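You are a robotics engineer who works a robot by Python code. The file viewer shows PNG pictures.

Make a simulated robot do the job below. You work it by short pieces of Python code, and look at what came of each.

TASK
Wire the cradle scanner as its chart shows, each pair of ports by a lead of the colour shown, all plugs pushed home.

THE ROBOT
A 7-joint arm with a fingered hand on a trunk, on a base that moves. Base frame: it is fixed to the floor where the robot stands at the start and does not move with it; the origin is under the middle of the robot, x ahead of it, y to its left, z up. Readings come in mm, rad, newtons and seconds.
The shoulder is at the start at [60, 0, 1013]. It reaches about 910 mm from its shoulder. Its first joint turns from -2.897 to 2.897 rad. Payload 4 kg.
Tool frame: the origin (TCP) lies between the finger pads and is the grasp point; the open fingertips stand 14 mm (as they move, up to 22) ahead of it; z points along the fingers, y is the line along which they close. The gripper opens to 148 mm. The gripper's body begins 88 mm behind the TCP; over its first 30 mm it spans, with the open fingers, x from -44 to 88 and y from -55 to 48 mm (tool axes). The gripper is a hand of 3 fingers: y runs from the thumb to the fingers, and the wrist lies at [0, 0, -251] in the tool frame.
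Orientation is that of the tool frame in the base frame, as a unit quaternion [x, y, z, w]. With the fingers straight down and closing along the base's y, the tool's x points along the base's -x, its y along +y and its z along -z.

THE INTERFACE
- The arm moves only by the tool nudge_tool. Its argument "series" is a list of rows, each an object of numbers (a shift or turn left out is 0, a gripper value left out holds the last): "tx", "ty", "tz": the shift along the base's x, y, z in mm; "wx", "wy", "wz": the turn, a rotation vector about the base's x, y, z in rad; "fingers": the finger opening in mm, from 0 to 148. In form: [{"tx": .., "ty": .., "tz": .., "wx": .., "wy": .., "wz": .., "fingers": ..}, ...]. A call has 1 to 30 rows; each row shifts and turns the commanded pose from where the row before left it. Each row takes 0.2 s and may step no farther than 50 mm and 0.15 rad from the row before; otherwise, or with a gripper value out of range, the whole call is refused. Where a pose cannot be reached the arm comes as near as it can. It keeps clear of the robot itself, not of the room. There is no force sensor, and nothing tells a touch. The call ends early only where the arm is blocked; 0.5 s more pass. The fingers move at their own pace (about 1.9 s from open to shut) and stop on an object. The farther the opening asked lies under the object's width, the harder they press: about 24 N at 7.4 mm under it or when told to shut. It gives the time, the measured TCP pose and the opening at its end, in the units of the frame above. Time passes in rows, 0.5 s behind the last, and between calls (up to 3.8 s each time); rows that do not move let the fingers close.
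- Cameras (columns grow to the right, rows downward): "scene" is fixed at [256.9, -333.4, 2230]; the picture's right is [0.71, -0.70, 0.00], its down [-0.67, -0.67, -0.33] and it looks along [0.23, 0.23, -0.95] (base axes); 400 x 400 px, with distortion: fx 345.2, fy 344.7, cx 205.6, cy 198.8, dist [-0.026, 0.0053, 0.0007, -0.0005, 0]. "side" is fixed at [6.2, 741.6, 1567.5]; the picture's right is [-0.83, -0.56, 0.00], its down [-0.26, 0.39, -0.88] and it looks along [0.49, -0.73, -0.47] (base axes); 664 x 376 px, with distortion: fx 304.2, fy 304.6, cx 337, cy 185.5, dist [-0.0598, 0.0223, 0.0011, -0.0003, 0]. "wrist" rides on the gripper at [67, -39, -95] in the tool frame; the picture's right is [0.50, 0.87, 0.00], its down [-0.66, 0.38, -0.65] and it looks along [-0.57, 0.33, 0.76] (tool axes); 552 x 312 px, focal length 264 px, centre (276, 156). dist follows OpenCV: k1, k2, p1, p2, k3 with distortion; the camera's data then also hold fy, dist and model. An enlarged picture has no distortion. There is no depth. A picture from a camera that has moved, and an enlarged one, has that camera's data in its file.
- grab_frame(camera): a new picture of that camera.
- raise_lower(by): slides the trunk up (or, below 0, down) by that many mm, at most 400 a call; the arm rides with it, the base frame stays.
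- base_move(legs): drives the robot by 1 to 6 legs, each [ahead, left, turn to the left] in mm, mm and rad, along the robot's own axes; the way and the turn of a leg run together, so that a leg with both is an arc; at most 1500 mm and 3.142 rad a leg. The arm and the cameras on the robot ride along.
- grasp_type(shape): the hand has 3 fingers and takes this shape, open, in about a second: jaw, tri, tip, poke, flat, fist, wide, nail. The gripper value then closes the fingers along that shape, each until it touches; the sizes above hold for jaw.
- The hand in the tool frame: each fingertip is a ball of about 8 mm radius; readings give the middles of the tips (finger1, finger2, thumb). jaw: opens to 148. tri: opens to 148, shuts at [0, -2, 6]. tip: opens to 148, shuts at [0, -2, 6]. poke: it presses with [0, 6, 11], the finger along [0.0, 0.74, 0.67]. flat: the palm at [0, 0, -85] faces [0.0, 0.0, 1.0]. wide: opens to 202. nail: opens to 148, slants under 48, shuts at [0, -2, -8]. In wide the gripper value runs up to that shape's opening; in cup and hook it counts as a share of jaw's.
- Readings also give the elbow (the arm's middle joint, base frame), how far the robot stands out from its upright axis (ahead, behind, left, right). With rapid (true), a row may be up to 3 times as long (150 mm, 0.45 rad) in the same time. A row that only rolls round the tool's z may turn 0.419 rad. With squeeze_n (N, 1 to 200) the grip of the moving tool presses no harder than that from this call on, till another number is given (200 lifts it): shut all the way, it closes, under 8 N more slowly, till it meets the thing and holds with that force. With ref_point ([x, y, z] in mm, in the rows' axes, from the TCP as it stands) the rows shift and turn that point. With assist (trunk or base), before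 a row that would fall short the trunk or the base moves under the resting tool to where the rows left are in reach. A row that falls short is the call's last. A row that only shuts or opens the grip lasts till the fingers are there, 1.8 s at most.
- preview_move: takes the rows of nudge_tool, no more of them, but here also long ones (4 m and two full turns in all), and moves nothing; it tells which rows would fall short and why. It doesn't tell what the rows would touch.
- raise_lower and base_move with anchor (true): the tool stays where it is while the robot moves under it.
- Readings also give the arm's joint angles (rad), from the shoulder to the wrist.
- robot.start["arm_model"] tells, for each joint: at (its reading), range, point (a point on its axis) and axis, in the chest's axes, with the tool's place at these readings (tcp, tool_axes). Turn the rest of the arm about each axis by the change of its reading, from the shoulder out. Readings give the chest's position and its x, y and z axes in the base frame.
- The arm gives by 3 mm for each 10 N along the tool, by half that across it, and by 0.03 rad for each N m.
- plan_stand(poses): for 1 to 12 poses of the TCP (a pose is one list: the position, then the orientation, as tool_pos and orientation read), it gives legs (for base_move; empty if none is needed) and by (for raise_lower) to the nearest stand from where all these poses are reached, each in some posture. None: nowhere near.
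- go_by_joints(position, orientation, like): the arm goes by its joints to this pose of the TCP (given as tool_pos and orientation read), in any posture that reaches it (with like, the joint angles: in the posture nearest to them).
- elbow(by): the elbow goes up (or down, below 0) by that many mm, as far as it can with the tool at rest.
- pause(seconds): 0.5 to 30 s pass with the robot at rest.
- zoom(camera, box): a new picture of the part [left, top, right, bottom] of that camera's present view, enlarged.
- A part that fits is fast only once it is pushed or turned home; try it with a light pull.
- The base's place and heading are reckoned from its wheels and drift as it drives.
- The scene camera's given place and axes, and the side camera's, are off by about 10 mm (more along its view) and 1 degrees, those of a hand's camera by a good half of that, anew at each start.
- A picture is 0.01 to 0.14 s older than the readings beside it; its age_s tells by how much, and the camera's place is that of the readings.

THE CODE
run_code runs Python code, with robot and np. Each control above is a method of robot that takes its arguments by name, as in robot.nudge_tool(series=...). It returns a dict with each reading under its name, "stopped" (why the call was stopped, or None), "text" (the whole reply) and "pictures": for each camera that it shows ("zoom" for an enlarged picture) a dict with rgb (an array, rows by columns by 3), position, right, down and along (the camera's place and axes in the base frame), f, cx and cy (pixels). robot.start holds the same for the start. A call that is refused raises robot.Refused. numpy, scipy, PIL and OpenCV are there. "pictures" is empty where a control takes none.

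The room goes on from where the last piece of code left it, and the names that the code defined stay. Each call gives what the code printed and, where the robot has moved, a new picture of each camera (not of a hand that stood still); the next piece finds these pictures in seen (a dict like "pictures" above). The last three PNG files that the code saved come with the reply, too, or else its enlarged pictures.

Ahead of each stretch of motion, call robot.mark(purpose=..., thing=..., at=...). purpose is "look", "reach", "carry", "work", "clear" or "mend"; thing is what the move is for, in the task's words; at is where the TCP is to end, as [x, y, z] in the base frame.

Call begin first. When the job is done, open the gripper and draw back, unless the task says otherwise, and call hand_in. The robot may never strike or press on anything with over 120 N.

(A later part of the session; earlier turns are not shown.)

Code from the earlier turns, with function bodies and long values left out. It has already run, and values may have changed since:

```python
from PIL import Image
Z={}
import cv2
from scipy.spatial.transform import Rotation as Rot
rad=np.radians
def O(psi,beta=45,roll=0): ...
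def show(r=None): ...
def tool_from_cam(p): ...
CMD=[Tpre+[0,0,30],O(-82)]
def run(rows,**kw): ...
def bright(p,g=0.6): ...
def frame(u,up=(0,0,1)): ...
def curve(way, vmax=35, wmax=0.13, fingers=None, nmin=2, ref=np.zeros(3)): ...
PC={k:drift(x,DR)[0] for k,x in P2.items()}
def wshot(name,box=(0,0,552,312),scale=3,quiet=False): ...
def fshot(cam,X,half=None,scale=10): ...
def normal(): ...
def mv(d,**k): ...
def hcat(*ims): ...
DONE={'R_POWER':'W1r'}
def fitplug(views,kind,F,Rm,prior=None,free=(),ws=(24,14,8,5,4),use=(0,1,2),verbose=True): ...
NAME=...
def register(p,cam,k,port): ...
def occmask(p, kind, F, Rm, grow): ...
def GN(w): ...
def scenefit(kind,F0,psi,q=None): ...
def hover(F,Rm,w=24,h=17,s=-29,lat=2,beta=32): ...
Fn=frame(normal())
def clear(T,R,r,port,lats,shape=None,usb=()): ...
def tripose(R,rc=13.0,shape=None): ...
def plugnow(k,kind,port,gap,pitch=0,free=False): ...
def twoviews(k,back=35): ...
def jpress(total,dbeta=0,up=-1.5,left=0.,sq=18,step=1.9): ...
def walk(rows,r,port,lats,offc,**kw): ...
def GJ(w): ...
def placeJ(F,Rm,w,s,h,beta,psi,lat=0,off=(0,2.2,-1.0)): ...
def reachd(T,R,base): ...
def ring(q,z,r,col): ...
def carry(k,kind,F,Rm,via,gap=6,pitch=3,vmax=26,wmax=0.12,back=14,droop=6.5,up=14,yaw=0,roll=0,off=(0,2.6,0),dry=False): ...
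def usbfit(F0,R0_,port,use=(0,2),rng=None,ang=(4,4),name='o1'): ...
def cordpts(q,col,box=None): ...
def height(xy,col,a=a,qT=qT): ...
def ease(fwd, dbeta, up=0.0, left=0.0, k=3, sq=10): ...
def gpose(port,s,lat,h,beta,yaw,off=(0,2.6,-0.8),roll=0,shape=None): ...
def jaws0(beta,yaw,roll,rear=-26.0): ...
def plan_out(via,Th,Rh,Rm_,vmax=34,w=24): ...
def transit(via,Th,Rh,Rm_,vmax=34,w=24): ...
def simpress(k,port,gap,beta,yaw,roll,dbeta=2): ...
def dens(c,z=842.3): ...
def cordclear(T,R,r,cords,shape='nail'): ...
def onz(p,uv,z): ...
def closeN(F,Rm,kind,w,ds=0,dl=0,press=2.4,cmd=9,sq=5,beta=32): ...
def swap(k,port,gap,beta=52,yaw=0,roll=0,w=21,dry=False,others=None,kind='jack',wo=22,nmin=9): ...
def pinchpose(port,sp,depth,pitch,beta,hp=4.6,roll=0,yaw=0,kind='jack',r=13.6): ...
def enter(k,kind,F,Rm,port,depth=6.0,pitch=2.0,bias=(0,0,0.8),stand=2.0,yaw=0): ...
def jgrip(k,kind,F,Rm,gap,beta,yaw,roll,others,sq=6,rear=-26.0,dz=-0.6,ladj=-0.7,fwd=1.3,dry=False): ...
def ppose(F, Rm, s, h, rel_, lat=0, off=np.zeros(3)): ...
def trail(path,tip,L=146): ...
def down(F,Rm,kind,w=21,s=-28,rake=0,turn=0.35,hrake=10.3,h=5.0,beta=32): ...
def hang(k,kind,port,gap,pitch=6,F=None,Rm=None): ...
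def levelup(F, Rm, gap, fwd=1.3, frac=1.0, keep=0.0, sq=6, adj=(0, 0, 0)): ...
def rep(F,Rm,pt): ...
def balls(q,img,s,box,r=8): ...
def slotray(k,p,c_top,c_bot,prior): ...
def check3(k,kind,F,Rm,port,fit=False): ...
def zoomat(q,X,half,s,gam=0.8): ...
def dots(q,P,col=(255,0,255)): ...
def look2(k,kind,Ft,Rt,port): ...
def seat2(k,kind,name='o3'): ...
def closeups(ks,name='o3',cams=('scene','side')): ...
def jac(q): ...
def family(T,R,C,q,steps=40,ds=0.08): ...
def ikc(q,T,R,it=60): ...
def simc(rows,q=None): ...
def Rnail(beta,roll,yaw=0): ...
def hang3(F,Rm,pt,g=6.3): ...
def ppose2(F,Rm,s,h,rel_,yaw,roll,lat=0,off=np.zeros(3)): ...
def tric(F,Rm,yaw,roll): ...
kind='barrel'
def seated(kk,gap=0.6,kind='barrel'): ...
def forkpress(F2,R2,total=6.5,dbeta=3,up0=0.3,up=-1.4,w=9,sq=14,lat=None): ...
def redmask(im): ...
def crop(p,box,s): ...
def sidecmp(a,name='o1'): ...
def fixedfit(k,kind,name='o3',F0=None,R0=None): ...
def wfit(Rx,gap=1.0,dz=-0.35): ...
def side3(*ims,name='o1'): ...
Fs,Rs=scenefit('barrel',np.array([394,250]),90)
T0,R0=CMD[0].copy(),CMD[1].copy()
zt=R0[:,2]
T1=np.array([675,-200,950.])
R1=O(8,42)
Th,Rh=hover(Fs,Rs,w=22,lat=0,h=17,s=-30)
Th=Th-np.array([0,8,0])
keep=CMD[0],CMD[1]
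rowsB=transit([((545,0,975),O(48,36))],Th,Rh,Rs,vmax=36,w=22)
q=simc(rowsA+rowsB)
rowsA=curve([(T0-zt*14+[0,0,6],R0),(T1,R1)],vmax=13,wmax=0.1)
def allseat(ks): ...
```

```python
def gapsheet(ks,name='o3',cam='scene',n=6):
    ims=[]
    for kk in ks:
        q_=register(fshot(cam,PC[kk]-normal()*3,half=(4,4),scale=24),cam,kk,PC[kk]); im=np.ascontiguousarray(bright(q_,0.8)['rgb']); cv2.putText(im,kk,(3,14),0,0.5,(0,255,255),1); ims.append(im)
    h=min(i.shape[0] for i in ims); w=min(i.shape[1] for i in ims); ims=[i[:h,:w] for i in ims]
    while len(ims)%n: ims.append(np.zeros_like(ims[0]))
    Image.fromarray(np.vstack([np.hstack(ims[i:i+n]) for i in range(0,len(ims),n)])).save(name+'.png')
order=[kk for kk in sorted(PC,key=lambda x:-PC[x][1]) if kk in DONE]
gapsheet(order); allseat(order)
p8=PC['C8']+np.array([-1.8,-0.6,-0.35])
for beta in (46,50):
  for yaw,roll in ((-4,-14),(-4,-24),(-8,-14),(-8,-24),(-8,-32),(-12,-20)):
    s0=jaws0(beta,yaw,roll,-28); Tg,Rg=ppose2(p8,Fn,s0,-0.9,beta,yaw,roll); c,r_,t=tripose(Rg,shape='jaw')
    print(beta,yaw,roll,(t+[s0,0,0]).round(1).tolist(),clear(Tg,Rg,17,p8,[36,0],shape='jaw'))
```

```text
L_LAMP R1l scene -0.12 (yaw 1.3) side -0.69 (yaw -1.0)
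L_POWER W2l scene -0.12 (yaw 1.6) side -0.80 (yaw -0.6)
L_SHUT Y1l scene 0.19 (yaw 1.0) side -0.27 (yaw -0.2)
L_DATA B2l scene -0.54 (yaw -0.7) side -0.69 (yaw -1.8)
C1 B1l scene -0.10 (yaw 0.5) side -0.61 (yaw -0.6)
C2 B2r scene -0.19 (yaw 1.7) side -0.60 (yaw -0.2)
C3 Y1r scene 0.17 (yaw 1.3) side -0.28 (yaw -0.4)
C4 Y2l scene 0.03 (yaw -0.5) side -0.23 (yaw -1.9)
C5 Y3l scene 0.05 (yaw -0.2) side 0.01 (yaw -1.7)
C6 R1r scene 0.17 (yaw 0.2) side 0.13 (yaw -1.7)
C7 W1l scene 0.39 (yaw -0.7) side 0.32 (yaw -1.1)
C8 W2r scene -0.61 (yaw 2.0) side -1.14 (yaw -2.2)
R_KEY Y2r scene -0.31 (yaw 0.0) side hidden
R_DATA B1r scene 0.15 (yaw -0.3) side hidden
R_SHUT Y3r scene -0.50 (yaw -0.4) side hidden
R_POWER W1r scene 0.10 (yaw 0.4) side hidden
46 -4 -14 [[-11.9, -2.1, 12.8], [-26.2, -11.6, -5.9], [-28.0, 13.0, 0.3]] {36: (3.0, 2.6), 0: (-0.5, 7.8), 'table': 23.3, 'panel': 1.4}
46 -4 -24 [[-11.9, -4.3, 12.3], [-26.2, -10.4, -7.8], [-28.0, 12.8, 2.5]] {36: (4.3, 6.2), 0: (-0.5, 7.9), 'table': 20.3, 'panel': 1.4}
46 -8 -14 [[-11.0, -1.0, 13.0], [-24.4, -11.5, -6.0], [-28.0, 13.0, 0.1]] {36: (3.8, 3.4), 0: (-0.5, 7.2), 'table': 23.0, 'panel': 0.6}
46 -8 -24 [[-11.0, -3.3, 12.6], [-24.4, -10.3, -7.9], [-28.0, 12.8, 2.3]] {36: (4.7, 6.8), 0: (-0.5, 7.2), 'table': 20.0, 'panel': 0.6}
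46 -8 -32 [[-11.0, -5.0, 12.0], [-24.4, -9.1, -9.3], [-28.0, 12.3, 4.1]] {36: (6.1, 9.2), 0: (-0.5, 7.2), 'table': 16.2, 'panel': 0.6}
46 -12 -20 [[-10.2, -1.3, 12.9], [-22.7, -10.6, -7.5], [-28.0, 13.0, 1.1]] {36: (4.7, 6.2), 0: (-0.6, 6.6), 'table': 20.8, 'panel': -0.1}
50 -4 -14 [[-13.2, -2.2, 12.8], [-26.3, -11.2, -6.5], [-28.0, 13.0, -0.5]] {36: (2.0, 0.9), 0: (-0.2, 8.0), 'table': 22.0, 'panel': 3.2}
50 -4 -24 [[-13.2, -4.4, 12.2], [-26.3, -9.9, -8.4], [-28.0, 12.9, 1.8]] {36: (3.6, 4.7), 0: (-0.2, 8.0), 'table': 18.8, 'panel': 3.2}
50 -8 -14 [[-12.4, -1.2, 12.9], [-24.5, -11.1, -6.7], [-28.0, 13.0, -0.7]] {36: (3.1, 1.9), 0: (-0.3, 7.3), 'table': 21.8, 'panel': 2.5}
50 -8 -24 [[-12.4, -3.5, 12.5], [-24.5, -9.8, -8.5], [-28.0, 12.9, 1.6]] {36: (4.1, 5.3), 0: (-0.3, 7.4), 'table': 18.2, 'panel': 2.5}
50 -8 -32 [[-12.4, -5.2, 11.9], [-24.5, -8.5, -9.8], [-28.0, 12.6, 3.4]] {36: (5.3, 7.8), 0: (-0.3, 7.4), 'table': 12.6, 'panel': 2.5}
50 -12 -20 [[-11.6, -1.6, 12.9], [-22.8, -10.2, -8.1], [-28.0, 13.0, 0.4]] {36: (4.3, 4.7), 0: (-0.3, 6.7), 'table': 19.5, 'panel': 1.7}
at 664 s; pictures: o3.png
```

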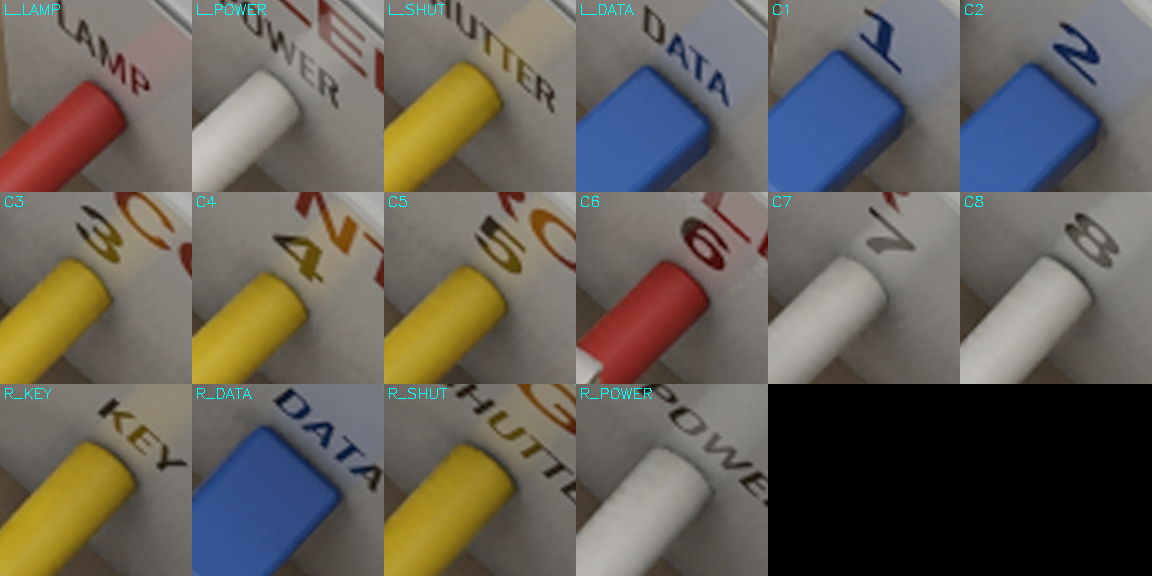

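```python
k='C8'; THING='white lead plug'; REPRESS=['C8']; yaw,roll=-6,-24; off=np.array([-0.3,8.5,-0.7])
s0=jaws0(49,yaw,roll,-28); Ta,Ra=ppose2(p8,Fn,s0-9,17,49,yaw,roll,off=off); Tg,Rg=ppose2(p8,Fn,s0,-0.9,49,yaw,roll,off=off)
rows1=curve([(Ta+[-10,2,12],Ra),(Ta,Ra)],vmax=16,wmax=0.08)
keep=CMD[0],CMD[1]; CMD[0],CMD[1]=Ta,Ra; rows2=curve([(Tg,Rg)],vmax=6); CMD[0],CMD[1]=keep
q=simc(rows1+rows2); print(q.round(0))
assert np.abs(np.diff(q[:,:7],axis=0)).max()<14 and q[:,7].max()<0.5
robot.mark(purpose='mend',thing='white lead plug in '+NAME['C8']+': press home again',at=Ta.tolist())
run(rows1); show(); p=wshot('Wz',(160,60,400,220),6); Fx,Rx=fixedfit(k,kind); Fw,Rw=wfit(Fn.copy(),0.9)
```

```text
[[  79.   26.   87.  111.  141.  -28. -101.    0.  205. -319. 1215.]
 [  81.   30.   87.  111.  141.  -26. -102.    0.  205. -343. 1203.]
 [  81.   34.   86.  111.  141.  -24. -103.    0.  206. -365. 1189.]
 [  82.   38.   85.  110.  141.  -22. -104.    0.  208. -385. 1174.]
 [  81.   43.   84.  110.  141.  -20. -105.    0.  212. -404. 1157.]
 [  81.   47.   83.  109.  142.  -18. -105.    0.  216. -420. 1140.]
 [  79.   49.   81.  108.  141.  -17. -106.    0.  224. -427. 1129.]
 [  78.   49.   80.  107.  141.  -16. -106.    0.  230. -428. 1126.]
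 [  78.   49.   80.  107.  141.  -16. -105.    0.  232. -428. 1126.]
 [  77.   49.   79.  107.  140.  -15. -105.    0.  236. -427. 1125.]
 [  76.   49.   78.  107.  140.  -15. -105.    0.  239. -426. 1125.]
 [  75.   49.   77.  107.  140.  -14. -105.    0.  243. -425. 1124.]
 [  75.   49.   76.  107.  140.  -14. -105.    0.  244. -424. 1124.]]
cmd [ 724.75 -272.3   901.48] meas-cmd [ 1.05  8.   -1.58] [ 0.24 -0.21  0.13]
t 666.3 pos [725.8, -264.3, 899.9] w 17.5 tips [[16.0, 7.4, 6.1], [-14.5, 9.0, 5.2], [-0.1, -16.6, 5.9]] q [  77.   50.   80.  108.  137.  -16. -101.] elbow [231.9, -425.7, 1126.7] base [80.3, -182.9, -0.001] chest [81.3, -181.3, 912.0]
camTCP-cmd [ 1.02  9.07 -0.65] [ 0.08 -0.24  0.1 ]
fit n 101 med 0.34 in 0.97 {}
C8 face [ 0.21 -0.35 -0.65] yaw,pitch [ 1.4  -1.17]
fit n 81 med 0.46 in 0.89 {}
wrist [-2.15 -0.77 -0.35] [1.28 0.56]
[[-17.85  -8.91  30.99]
 [-33.82 -17.72   6.47]
 [-35.96   9.32  17.77]]
at 666 s; pictures: scene, wrist, side, o3.png, o2.png
```

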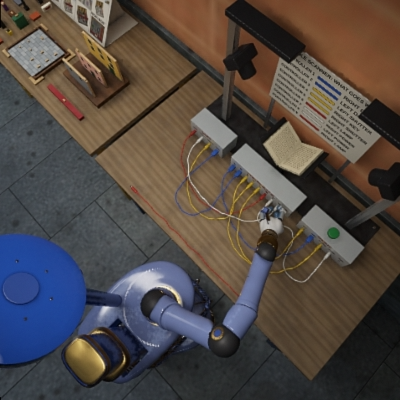

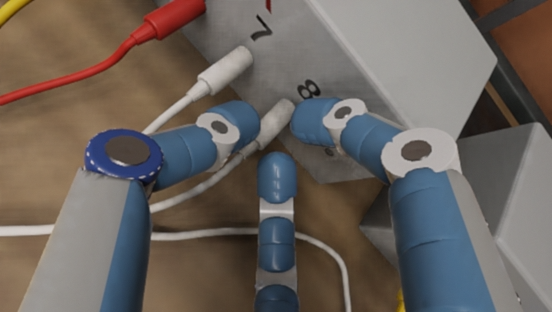

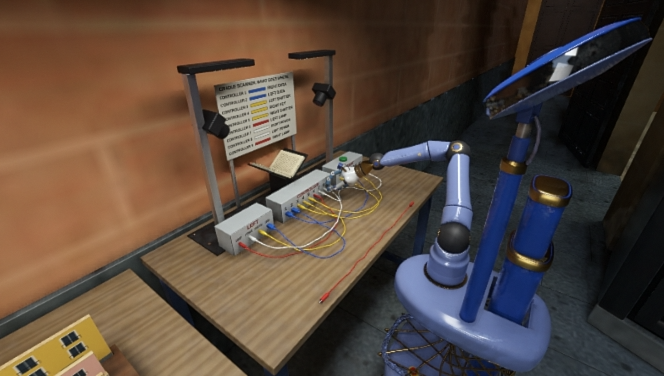

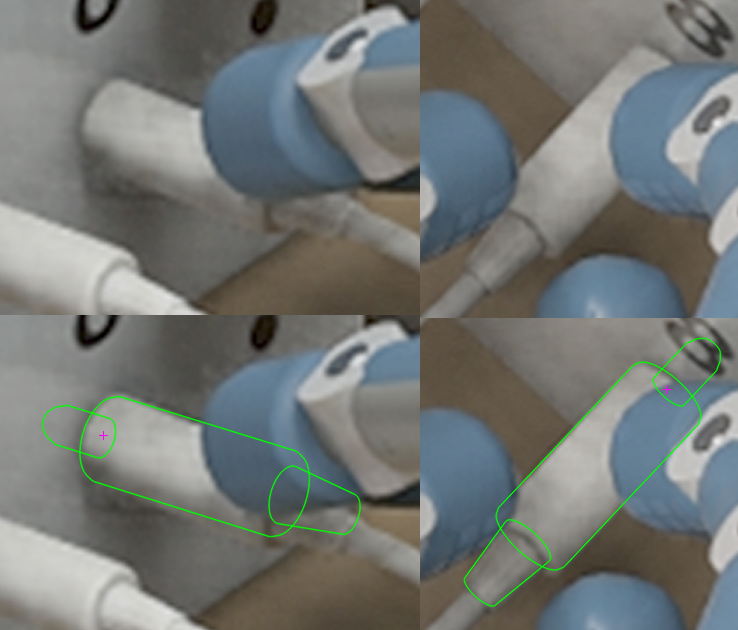

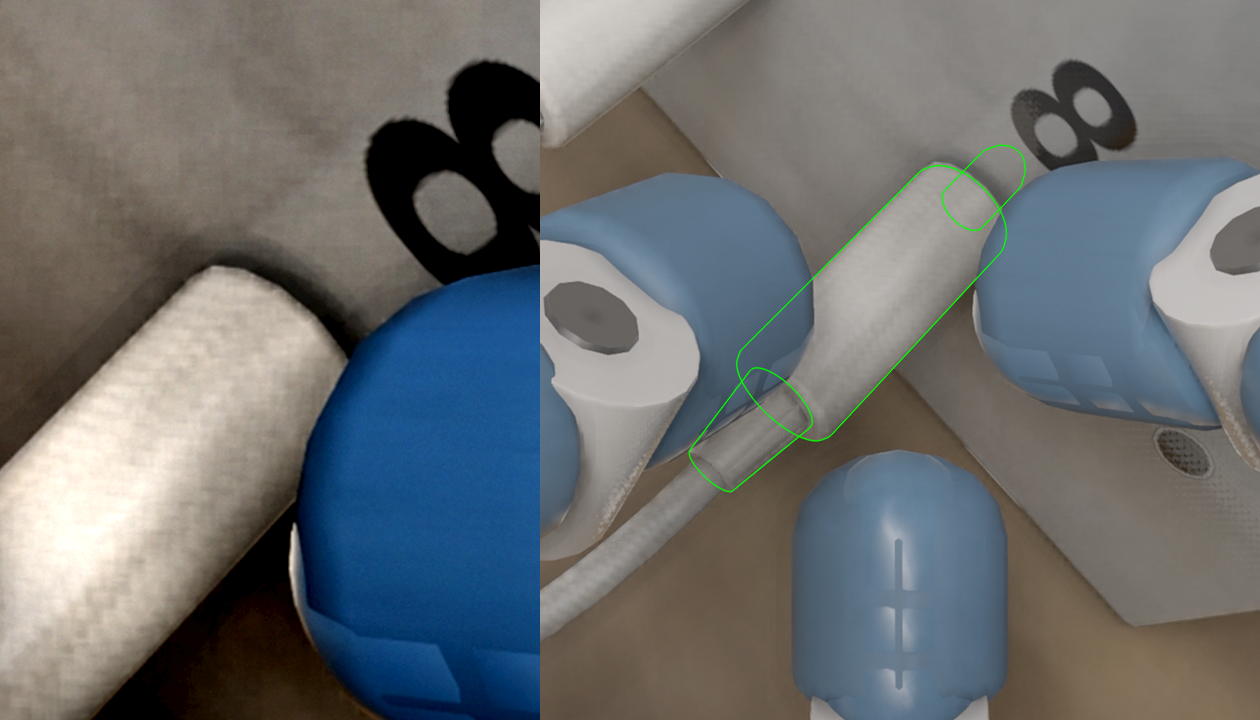

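```python
off=tool_from_cam(Z['Wz'])[0]-CMD[0]; off[0]=(off[0]-0.9)/2
Rw0=frame(Fn@np.array([1,0.015,0.0]))
s0=jaws0(49,yaw,roll,-28); Tg,Rg=ppose2(Fw,Rw0,s0,-0.9,49,yaw,roll,off=off); Tm,_=ppose2(Fw,Rw0,s0-3.5,6,49,yaw,roll,off=off); print(Tg-CMD[0])
robot.mark(purpose='mend',thing='white lead plug in '+NAME['C8']+': grip its body',at=Tg.tolist())
run(curve([(Tm,Rg),(Tg,Rg)],vmax=5)); show(); p=wshot('Wz',(160,60,400,220),6)
Fx,Rx=fixedfit(k,kind); Fw,Rw=wfit(Fn.copy(),0.9); x=tric(Fw,Rw,yaw,roll); print('want',s0)
b=fshot('side',PC[k]-normal()*30,half=(25,18),scale=12); c_=fshot('scene',PC[k]-normal()*30,half=(18,18),scale=12); A8=b
Image.fromarray(hcat(bright(b,0.8)['rgb'],bright(c_,0.8)['rgb'])).save('o1.png')
```

```text
[  8.42   6.03 -16.41]
cmd [ 733.17 -266.27  885.08] meas-cmd [ 0.83  9.27 -1.78] [ 0.2  -0.27 -0.36]
t 667.6 pos [734.0, -257.0, 883.3] w 17.5 tips [[16.0, 7.4, 6.1], [-14.5, 9.0, 5.2], [-0.1, -16.6, 5.9]] q [  74.   51.   77.  108.  135.  -14. -101.] elbow [247.4, -427.6, 1118.7] base [80.3, -182.9, -0.001] chest [81.4, -181.3, 912.0]
camTCP-cmd [ 0.93  8.6  -1.03] [ 0.13 -0.05 -0.26]
fit n 89 med 0.4 in 0.96 {}
C8 face [-0.39 -0.19  0.12] yaw,pitch [1.86 4.44]
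fit n 114 med 0.51 in 0.96 {}
wrist [-2.03 -0.44 -0.43] [1.14 1.32]
[[ -9.55  -3.62  14.27]
 [-25.82 -12.58  -9.99]
 [-28.08  14.42   1.37]]
tripod centre in plug axes [-23.39  -0.1   -1.13]
want -23.59875621244728
at 668 s; pictures: scene, wrist, side, o3.png, o2.png, o1.png
```

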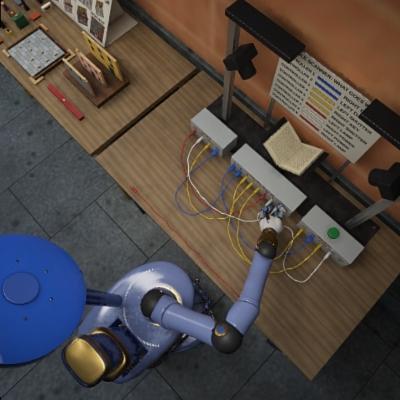

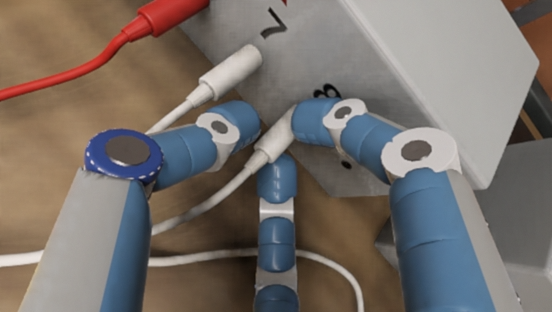

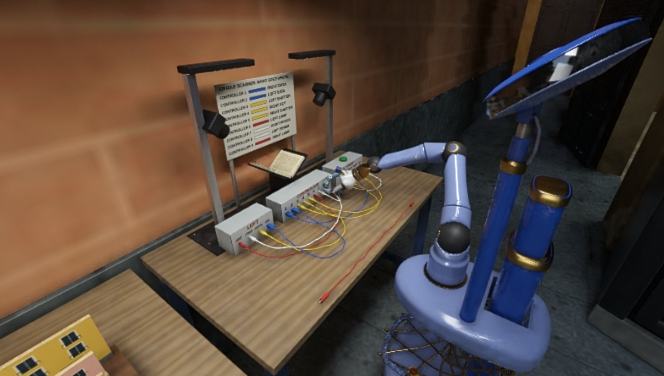

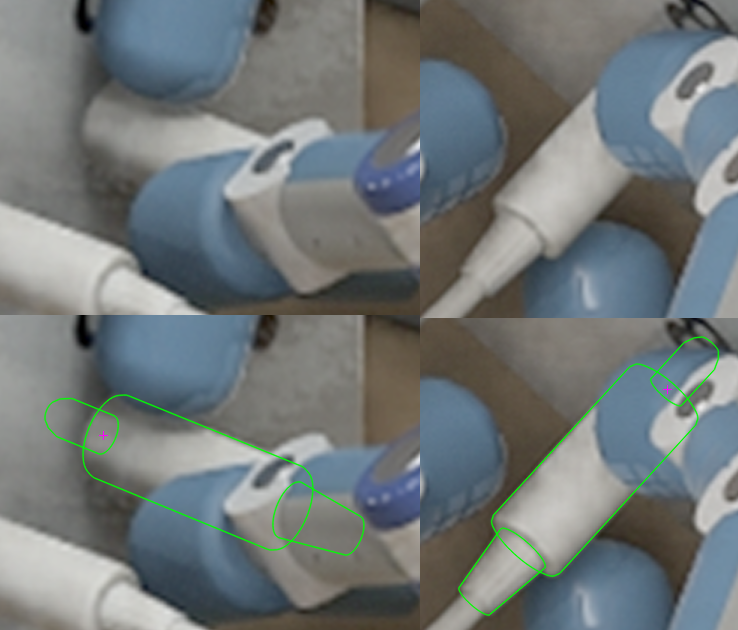

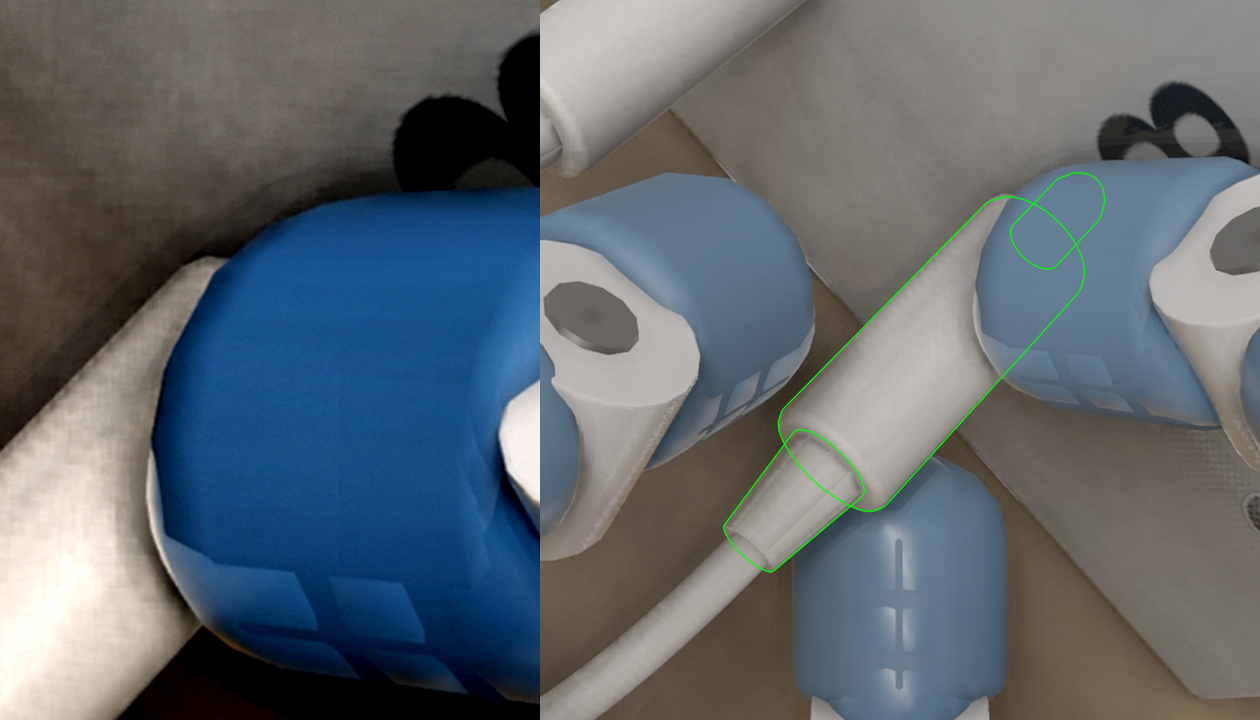

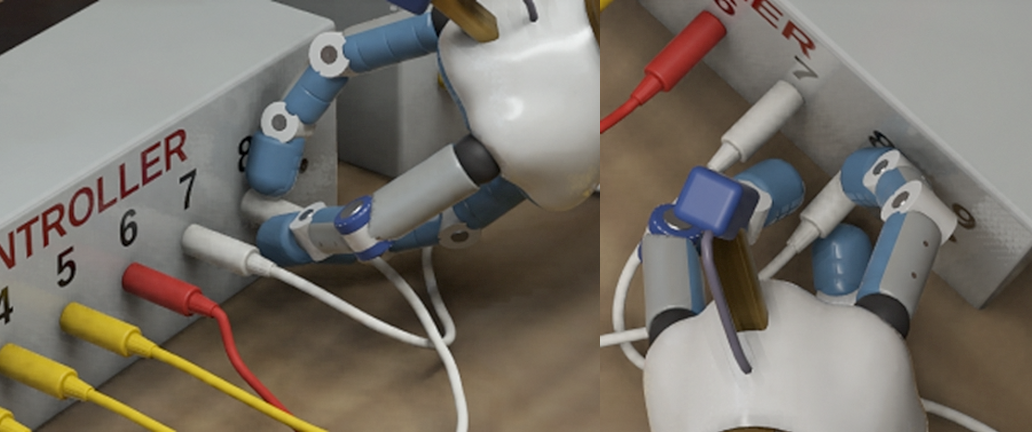

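```python
upv=np.array([0,np.sin(rad(roll)),np.cos(rad(roll))]); ex=np.array([1.,0,0])
robot.mark(purpose='mend',thing='white lead plug in '+NAME['C8']+': press home',at=(CMD[0]+Fn@(ex*6.2-upv*2.3)).tolist())
run([dict(fingers=0),mv(ex*1.0-upv*0.3)],squeeze_n=9); show()
run([mv(ex*1.6-upv*0.6),mv(ex*1.9-upv*0.7),mv(ex*1.7-upv*0.7)],squeeze_n=16); show()
a0=fshot('side',PC[k]-normal()*30,half=(25,18),scale=12)
p=wshot('Wz',(160,60,400,220),6); Fx,Rx=fixedfit(k,kind); Fw,Rw=wfit(Rx,0); side3(A8,a0)
```

```text
cmd [ 734.17 -266.16  884.8 ] meas-cmd [1.23 9.56 0.3 ] [ 0.21 -0.53 -0.51]
t 668.8 pos [735.4, -256.6, 885.1] w 12.0 tips [[13.4, 6.7, 5.1], [-11.0, 6.7, 6.2], [0.3, -12.7, 5.4]] q [  74.   50.   77.  108.  135.  -14. -100.] elbow [245.3, -426.8, 1118.8] base [80.3, -182.9, -0.001] chest [81.0, -181.4, 912.1]
cmd [ 739.38 -265.43  882.98] meas-cmd [-3.68  6.43  1.52] [ 0.19 -0.69 -0.4 ]
t 669.8 pos [735.7, -259.0, 884.5] w 12.4 tips [[12.8, 6.3, 5.0], [-10.3, 7.1, 5.0], [0.3, -12.7, 5.4]] q [  74.   50.   77.  107.  135.  -13. -100.] elbow [245.6, -426.4, 1120.7] base [80.2, -182.9, -0.001] chest [80.0, -182.9, 912.6]
camTCP-cmd [-4.48  7.15  2.97] [ 0.1  -0.69 -0.53]
fit n 114 med 0.37 in 0.94 {}
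C8 face [ 0.62  0.05 -0.22] yaw,pitch [ 4.92 -2.26]
fit n 91 med 0.41 in 0.91 {}
wrist [-2.35 -0.26 -0.37] [ 4.17 -1.36]
[[-12.33  -3.98  13.72]
 [-23.55  -9.5   -5.72]
 [-24.97  11.32   2.6 ]]
at 670 s; pictures: scene, wrist, side, o3.png, o2.png, o1.png
```

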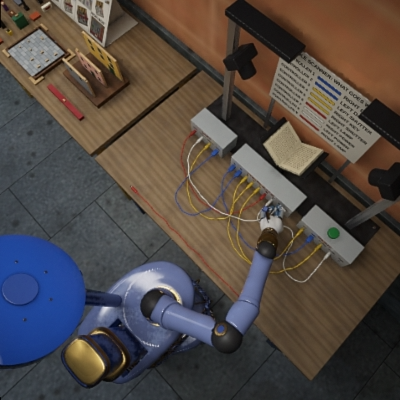

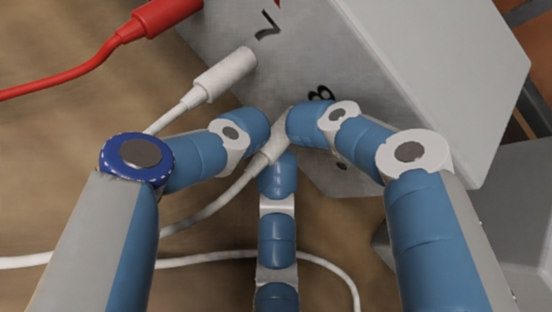

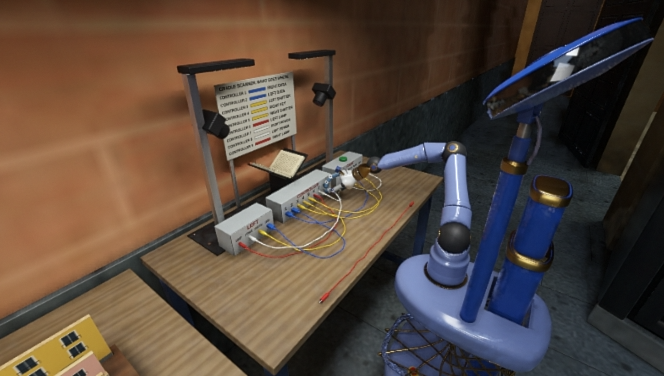

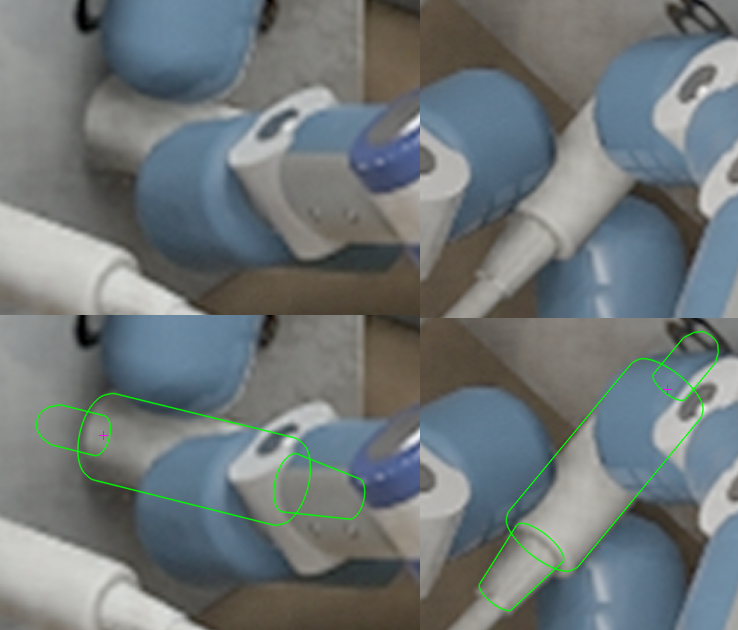

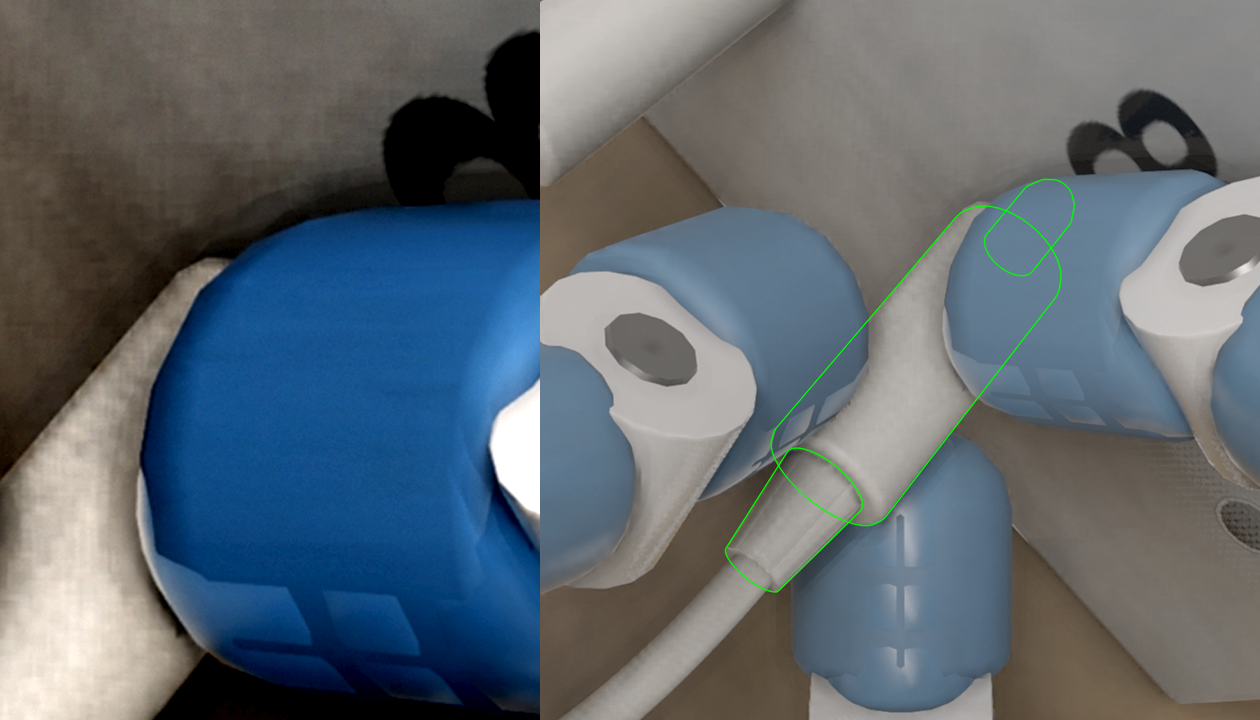

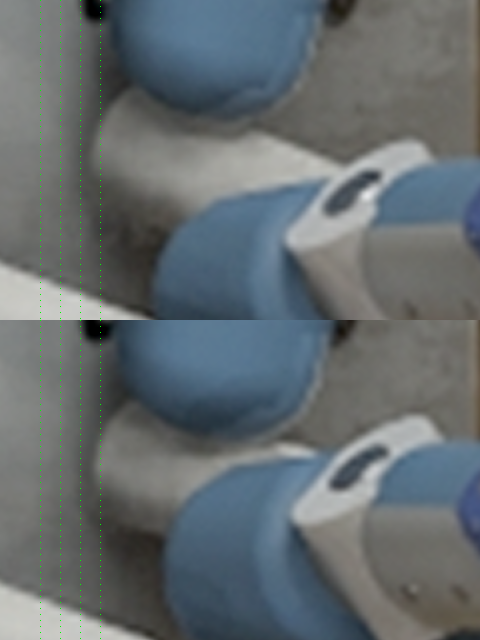

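```python
run([mv((0.3,1.3,-0.5)),mv((0.5,1.2,-0.4)),mv((0.6,0.3,-0.1))],squeeze_n=18); show()
a1=fshot('side',PC[k]-normal()*30,half=(25,18),scale=12)
p=wshot('Wz',(160,60,400,220),6); Fx,Rx=fixedfit(k,kind); Fw,Rw=wfit(Rx,0); side3(A8,a0,a1)
```

```text
cmd [ 740.83 -262.65  881.98] meas-cmd [-5.03  5.85  3.02] [ 0.09 -0.92 -0.62]
t 670.6 pos [735.8, -256.8, 885.0] w 12.4 tips [[11.8, 7.2, 5.4], [-10.9, 6.0, 5.2], [0.3, -12.7, 5.4]] q [  74.   50.   76.  108.  135.  -12. -100.] elbow [249.8, -424.2, 1122.7] base [80.2, -183.0, -0.003] chest [79.8, -183.1, 912.6]
camTCP-cmd [-5.41  4.73  3.34] [ 0.01 -0.84 -0.7 ]
fit n 63 med 0.49 in 0.97 {}
C8 face [ 0.99  0.29 -0.18] yaw,pitch [2.7  0.48]
fit n 93 med 0.4 in 0.95 {}
wrist [-2.01 -0.89 -0.38] [1.72 0.92]
[[-11.29  -4.45  12.57]
 [-23.72  -8.6   -6.  ]
 [-25.07  11.23   2.95]]
at 671 s; pictures: scene, wrist, side, o3.png, o2.png, o1.png
```

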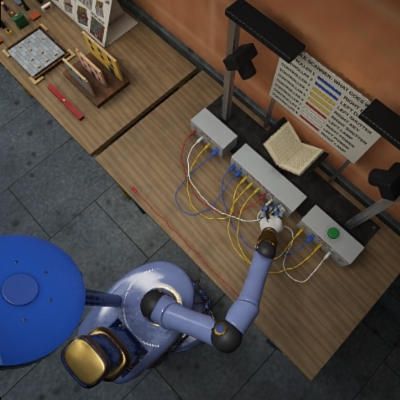

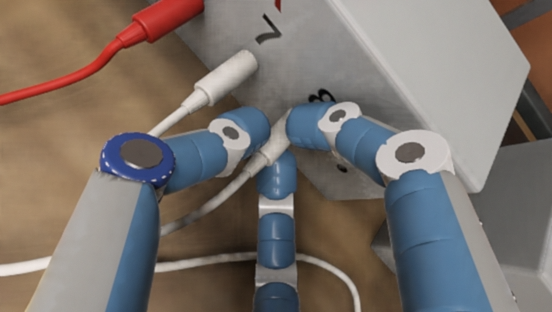

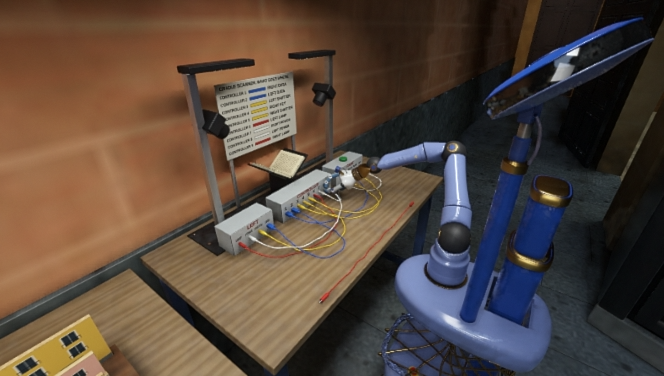

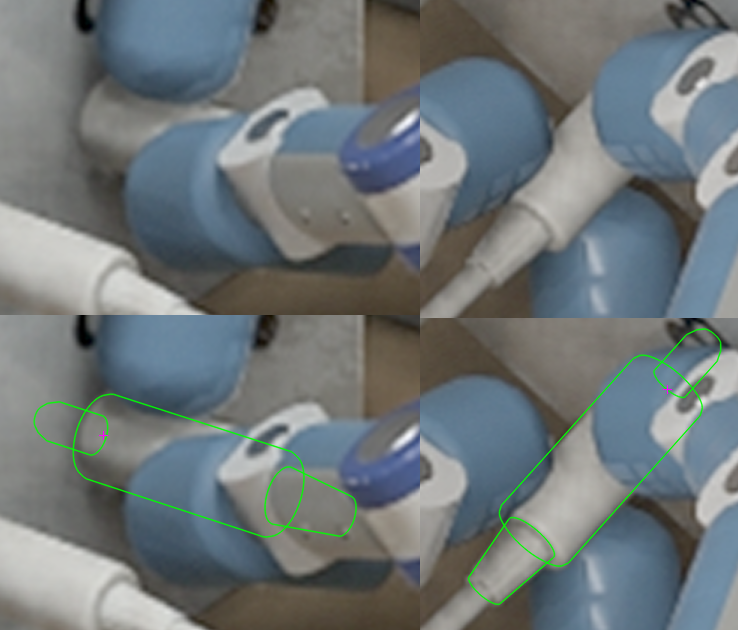

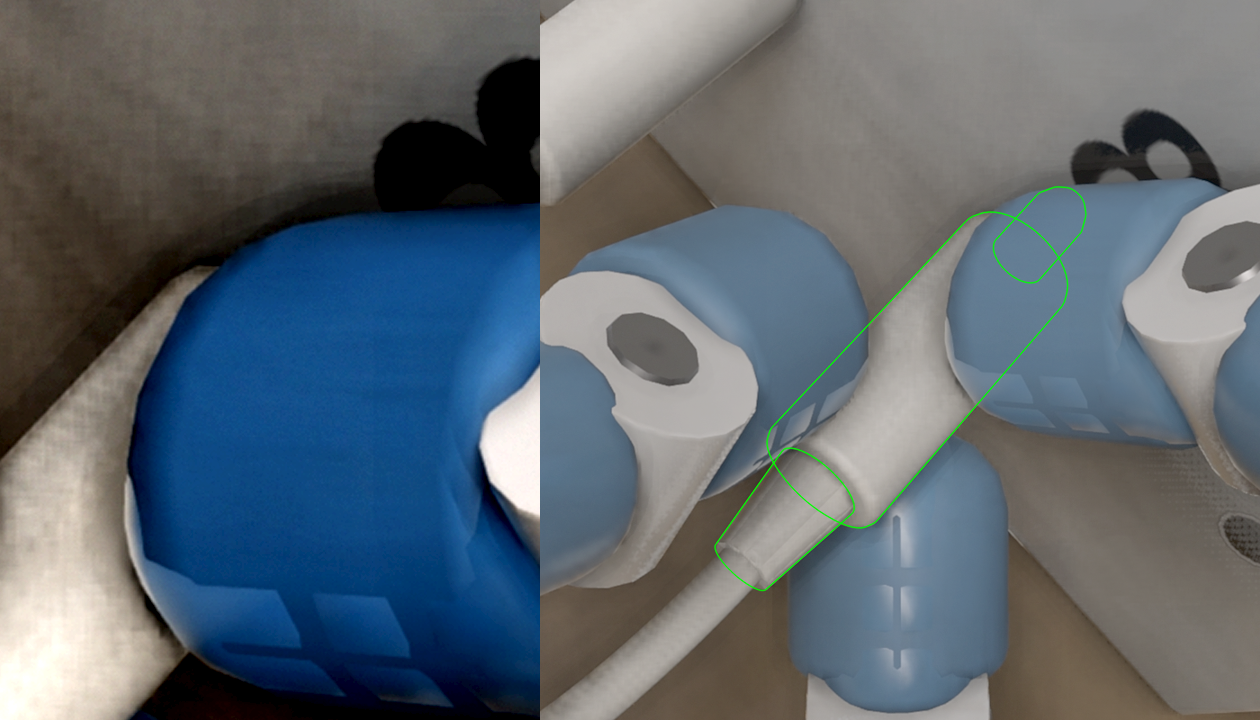

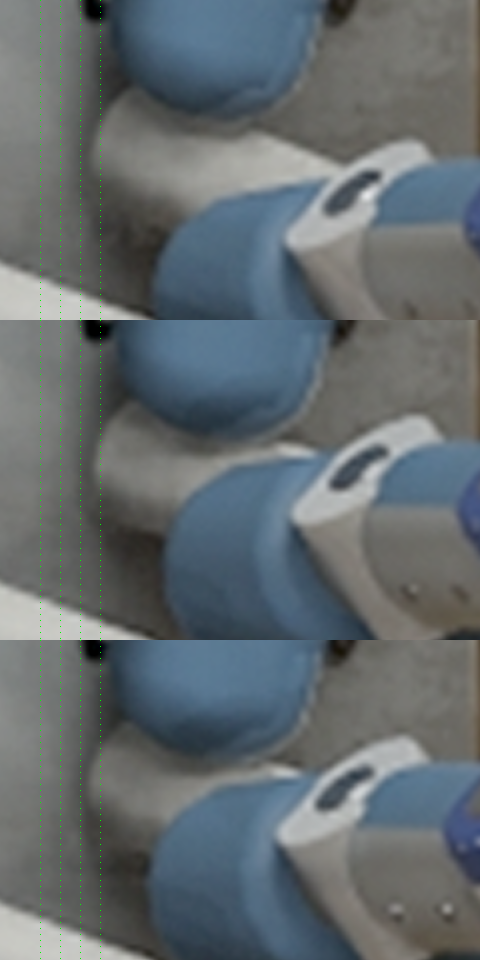

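```python
run([mv((0.2,0.8,0))])
a1=fshot('side',PC[k]-normal()*30,half=(25,18),scale=12)
d=np.array([733.3,-264.2,883.3])-CMD[0]
robot.mark(purpose='work',thing='light pull on the white lead plug in '+NAME[k],at=(CMD[0]+d).tolist())
run([dict(tx=float(d[0]*f),ty=float(d[1]*f),tz=float(d[2]*f)) for f in(0.35,0.4,0.25)]); show()
a2=fshot('side',PC[k]-normal()*30,half=(25,18),scale=12)
p=wshot('Wz',(160,60,400,220),6); Fx,Rx=fixedfit(k,kind); Fw,Rw=wfit(Rx,0); side3(A8,a1,a2)
```

```text
cmd [ 741.04 -261.86  881.98] meas-cmd [-5.04  5.56  3.32] [ 0.06 -0.82 -0.61]
cmd [ 733.3 -264.2  883.3] meas-cmd [1.7 6.8 1.8] [-0.09 -0.86 -0.57]
t 671.9 pos [735.0, -257.4, 885.1] w 11.9 tips [[12.2, 7.7, 4.2], [-9.8, 6.6, 4.8], [0.6, -11.3, 4.7]] q [  74.   50.   77.  108.  135.  -13. -100.] elbow [245.7, -423.2, 1121.5] base [80.5, -182.9, -0.001] chest [81.2, -182.2, 912.1]
camTCP-cmd [1.71 6.94 3.25] [-0.03 -0.75 -0.56]
fit n 80 med 0.38 in 0.96 {}
C8 face [ 1.26  0.31 -0.22] yaw,pitch [2.54 3.03]
fit n 88 med 0.5 in 0.91 {}
wrist [-0.43 -0.59 -0.32] [2.55 2.76]
[[-13.32  -4.54  15.22]
 [-25.41  -8.25  -2.83]
 [-26.57  10.59   5.67]]
at 672 s; pictures: scene, wrist, side, o3.png, o2.png, o1.png
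```

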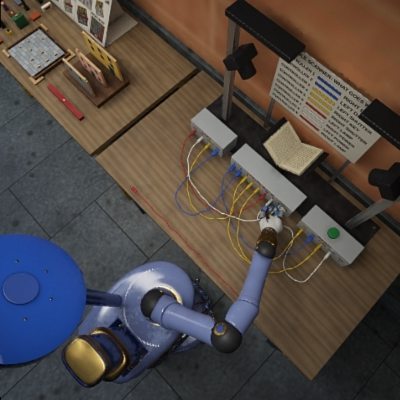

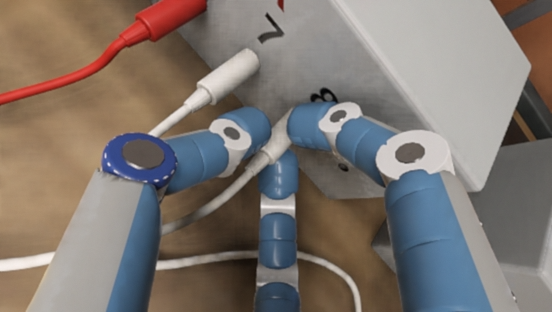

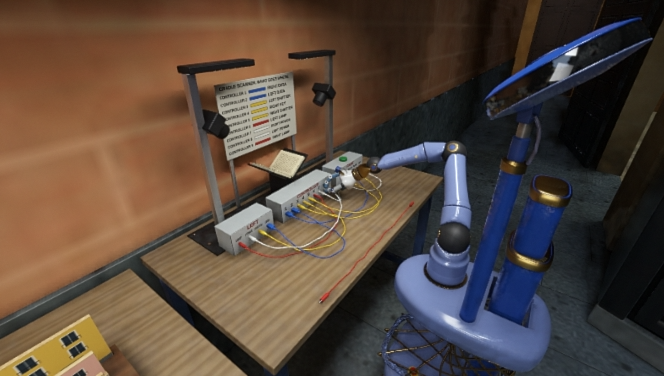

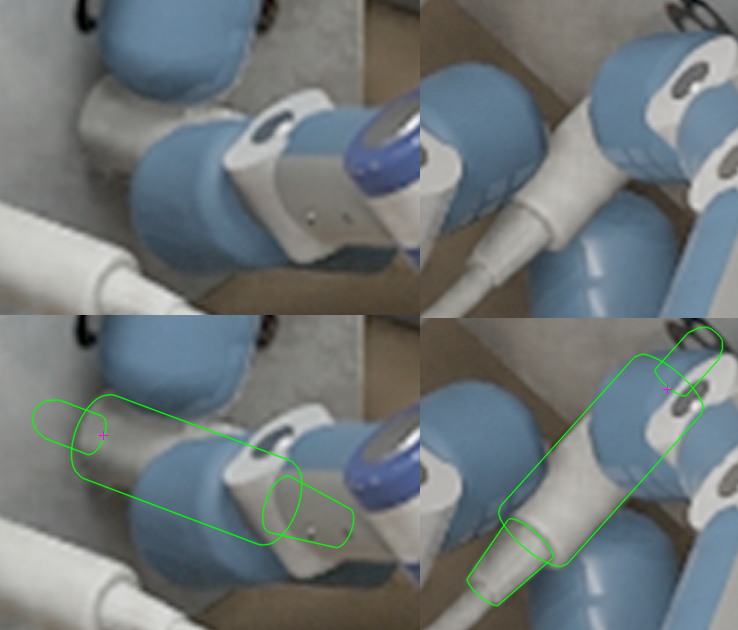

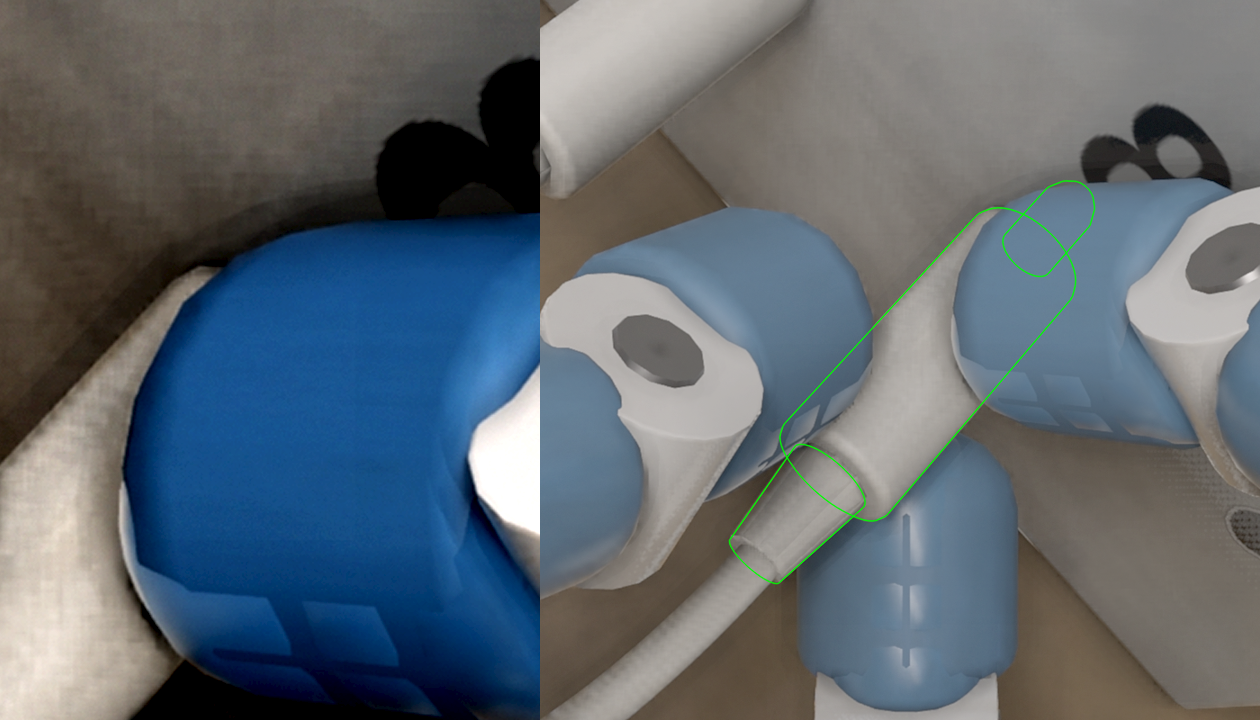

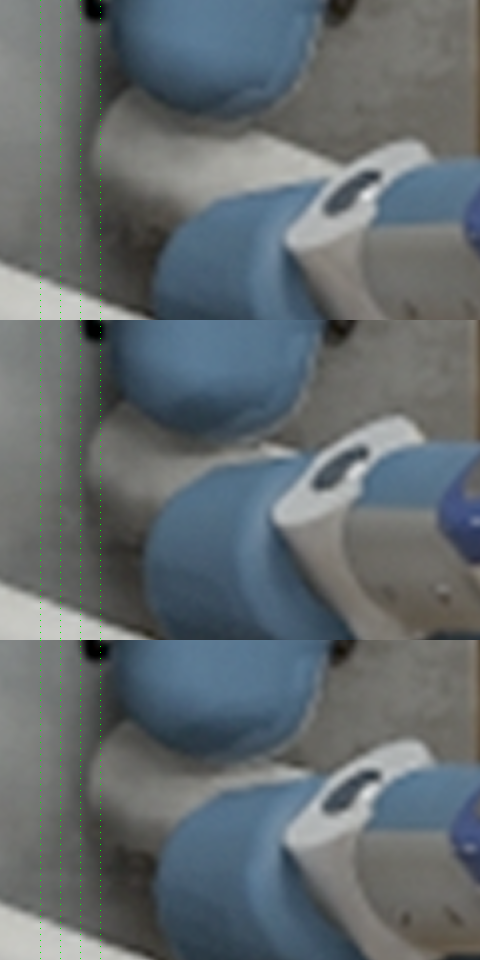

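```python
T0,R0=CMD[0].copy(),CMD[1].copy(); zt=R0[:,2]
T1=np.array([668,-235,952.]); R1=O(14,42,-8)
rowsA=curve([(T0-zt*14+Fn@upv*6,R0),(T1,R1)],vmax=18,wmax=0.1)
keep=CMD[0],CMD[1]; CMD[0],CMD[1]=T1,R1
rowsB=transit([((545,-10,975),O(50,36))],Th,Rh,Rs,vmax=36,w=22); CMD[0],CMD[1]=keep
q=simc(rowsA+rowsB); print(len(rowsA),len(rowsB)); print(q.round(0)[::3]); print(np.abs(np.diff(q[:,:7],axis=0)).max())
walk(rowsA[:3],17,p8,[36,0],np.array([0.5,8.5,-0.7]),shape='jaw')
robot.mark(purpose='clear',thing='white lead plug in '+NAME['C8'],at=T1.tolist())
run([dict(fingers=19)]+rowsA); show(); REPRESS=[]
allseat(['C5','C6','C7','C8']); gapsheet(['C5','C6','C7','C8'],n=4)
```

```text
9 17
[[  77.   52.   80.  107.  135.  -16. -102.    0.  238. -436. 1114.]
 [  81.   45.   85.  109.  134.  -23. -104.    0.  215. -412. 1150.]
 [  83.   34.   90.  111.  132.  -29. -106.    0.  200. -367. 1190.]
 [  85.   30.   96.  113.  132.  -33. -107.    0.  191. -341. 1207.]
 [  85.   35.  109.  115.  138.  -41. -114.    0.  192. -360. 1196.]
 [  76.   38.  114.  116.  143.  -46. -118.    0.  220. -363. 1188.]
 [  64.   36.  115.  118.  147.  -46. -119.    0.  251. -335. 1194.]
 [  45.   31.  106.  119.  149.  -40. -121.    0.  284. -274. 1205.]
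 [  21.   35.   89.  117.  146.  -36. -128.    0.  337. -218. 1187.]]
8.683109850278342
{36: (10.0, 10.7), 0: (-0.2, 4.9), 'table': 23.1, 'panel': 6.6}
{36: (19.8, 19.3), 0: (6.9, 7.3), 'table': 34.5, 'panel': 15.3}
{36: (26.9, 25.4), 0: (14.2, 13.7), 'table': 45.5, 'panel': 23.6}
cmd [ 668. -235.  952.] meas-cmd [ 1.5  8.4 -0.8] [-0.02  0.07 -0.28]
t 675.0 pos [669.5, -226.6, 951.2] w 19.3 tips [[14.8, 7.9, 6.2], [-14.8, 9.2, 5.9], [-0.3, -17.5, 6.3]] q [  83.   27.   92.  112.  132.  -31. -104.] elbow [198.9, -328.7, 1212.4] base [80.3, -182.9, -0.001] chest [81.2, -182.1, 912.5]
C5 Y3l scene 0.13 (yaw -0.2) side 0.04 (yaw -1.5)
C6 R1r scene 0.24 (yaw 0.3) side 0.14 (yaw -1.4)
C7 W1l scene -0.38 (yaw 0.3) side 0.42 (yaw -1.6)
C8 W2r scene -0.25 (yaw 0.5) side -0.03 (yaw -2.9)
at 675 s; pictures: scene, wrist, side, o3.png
```

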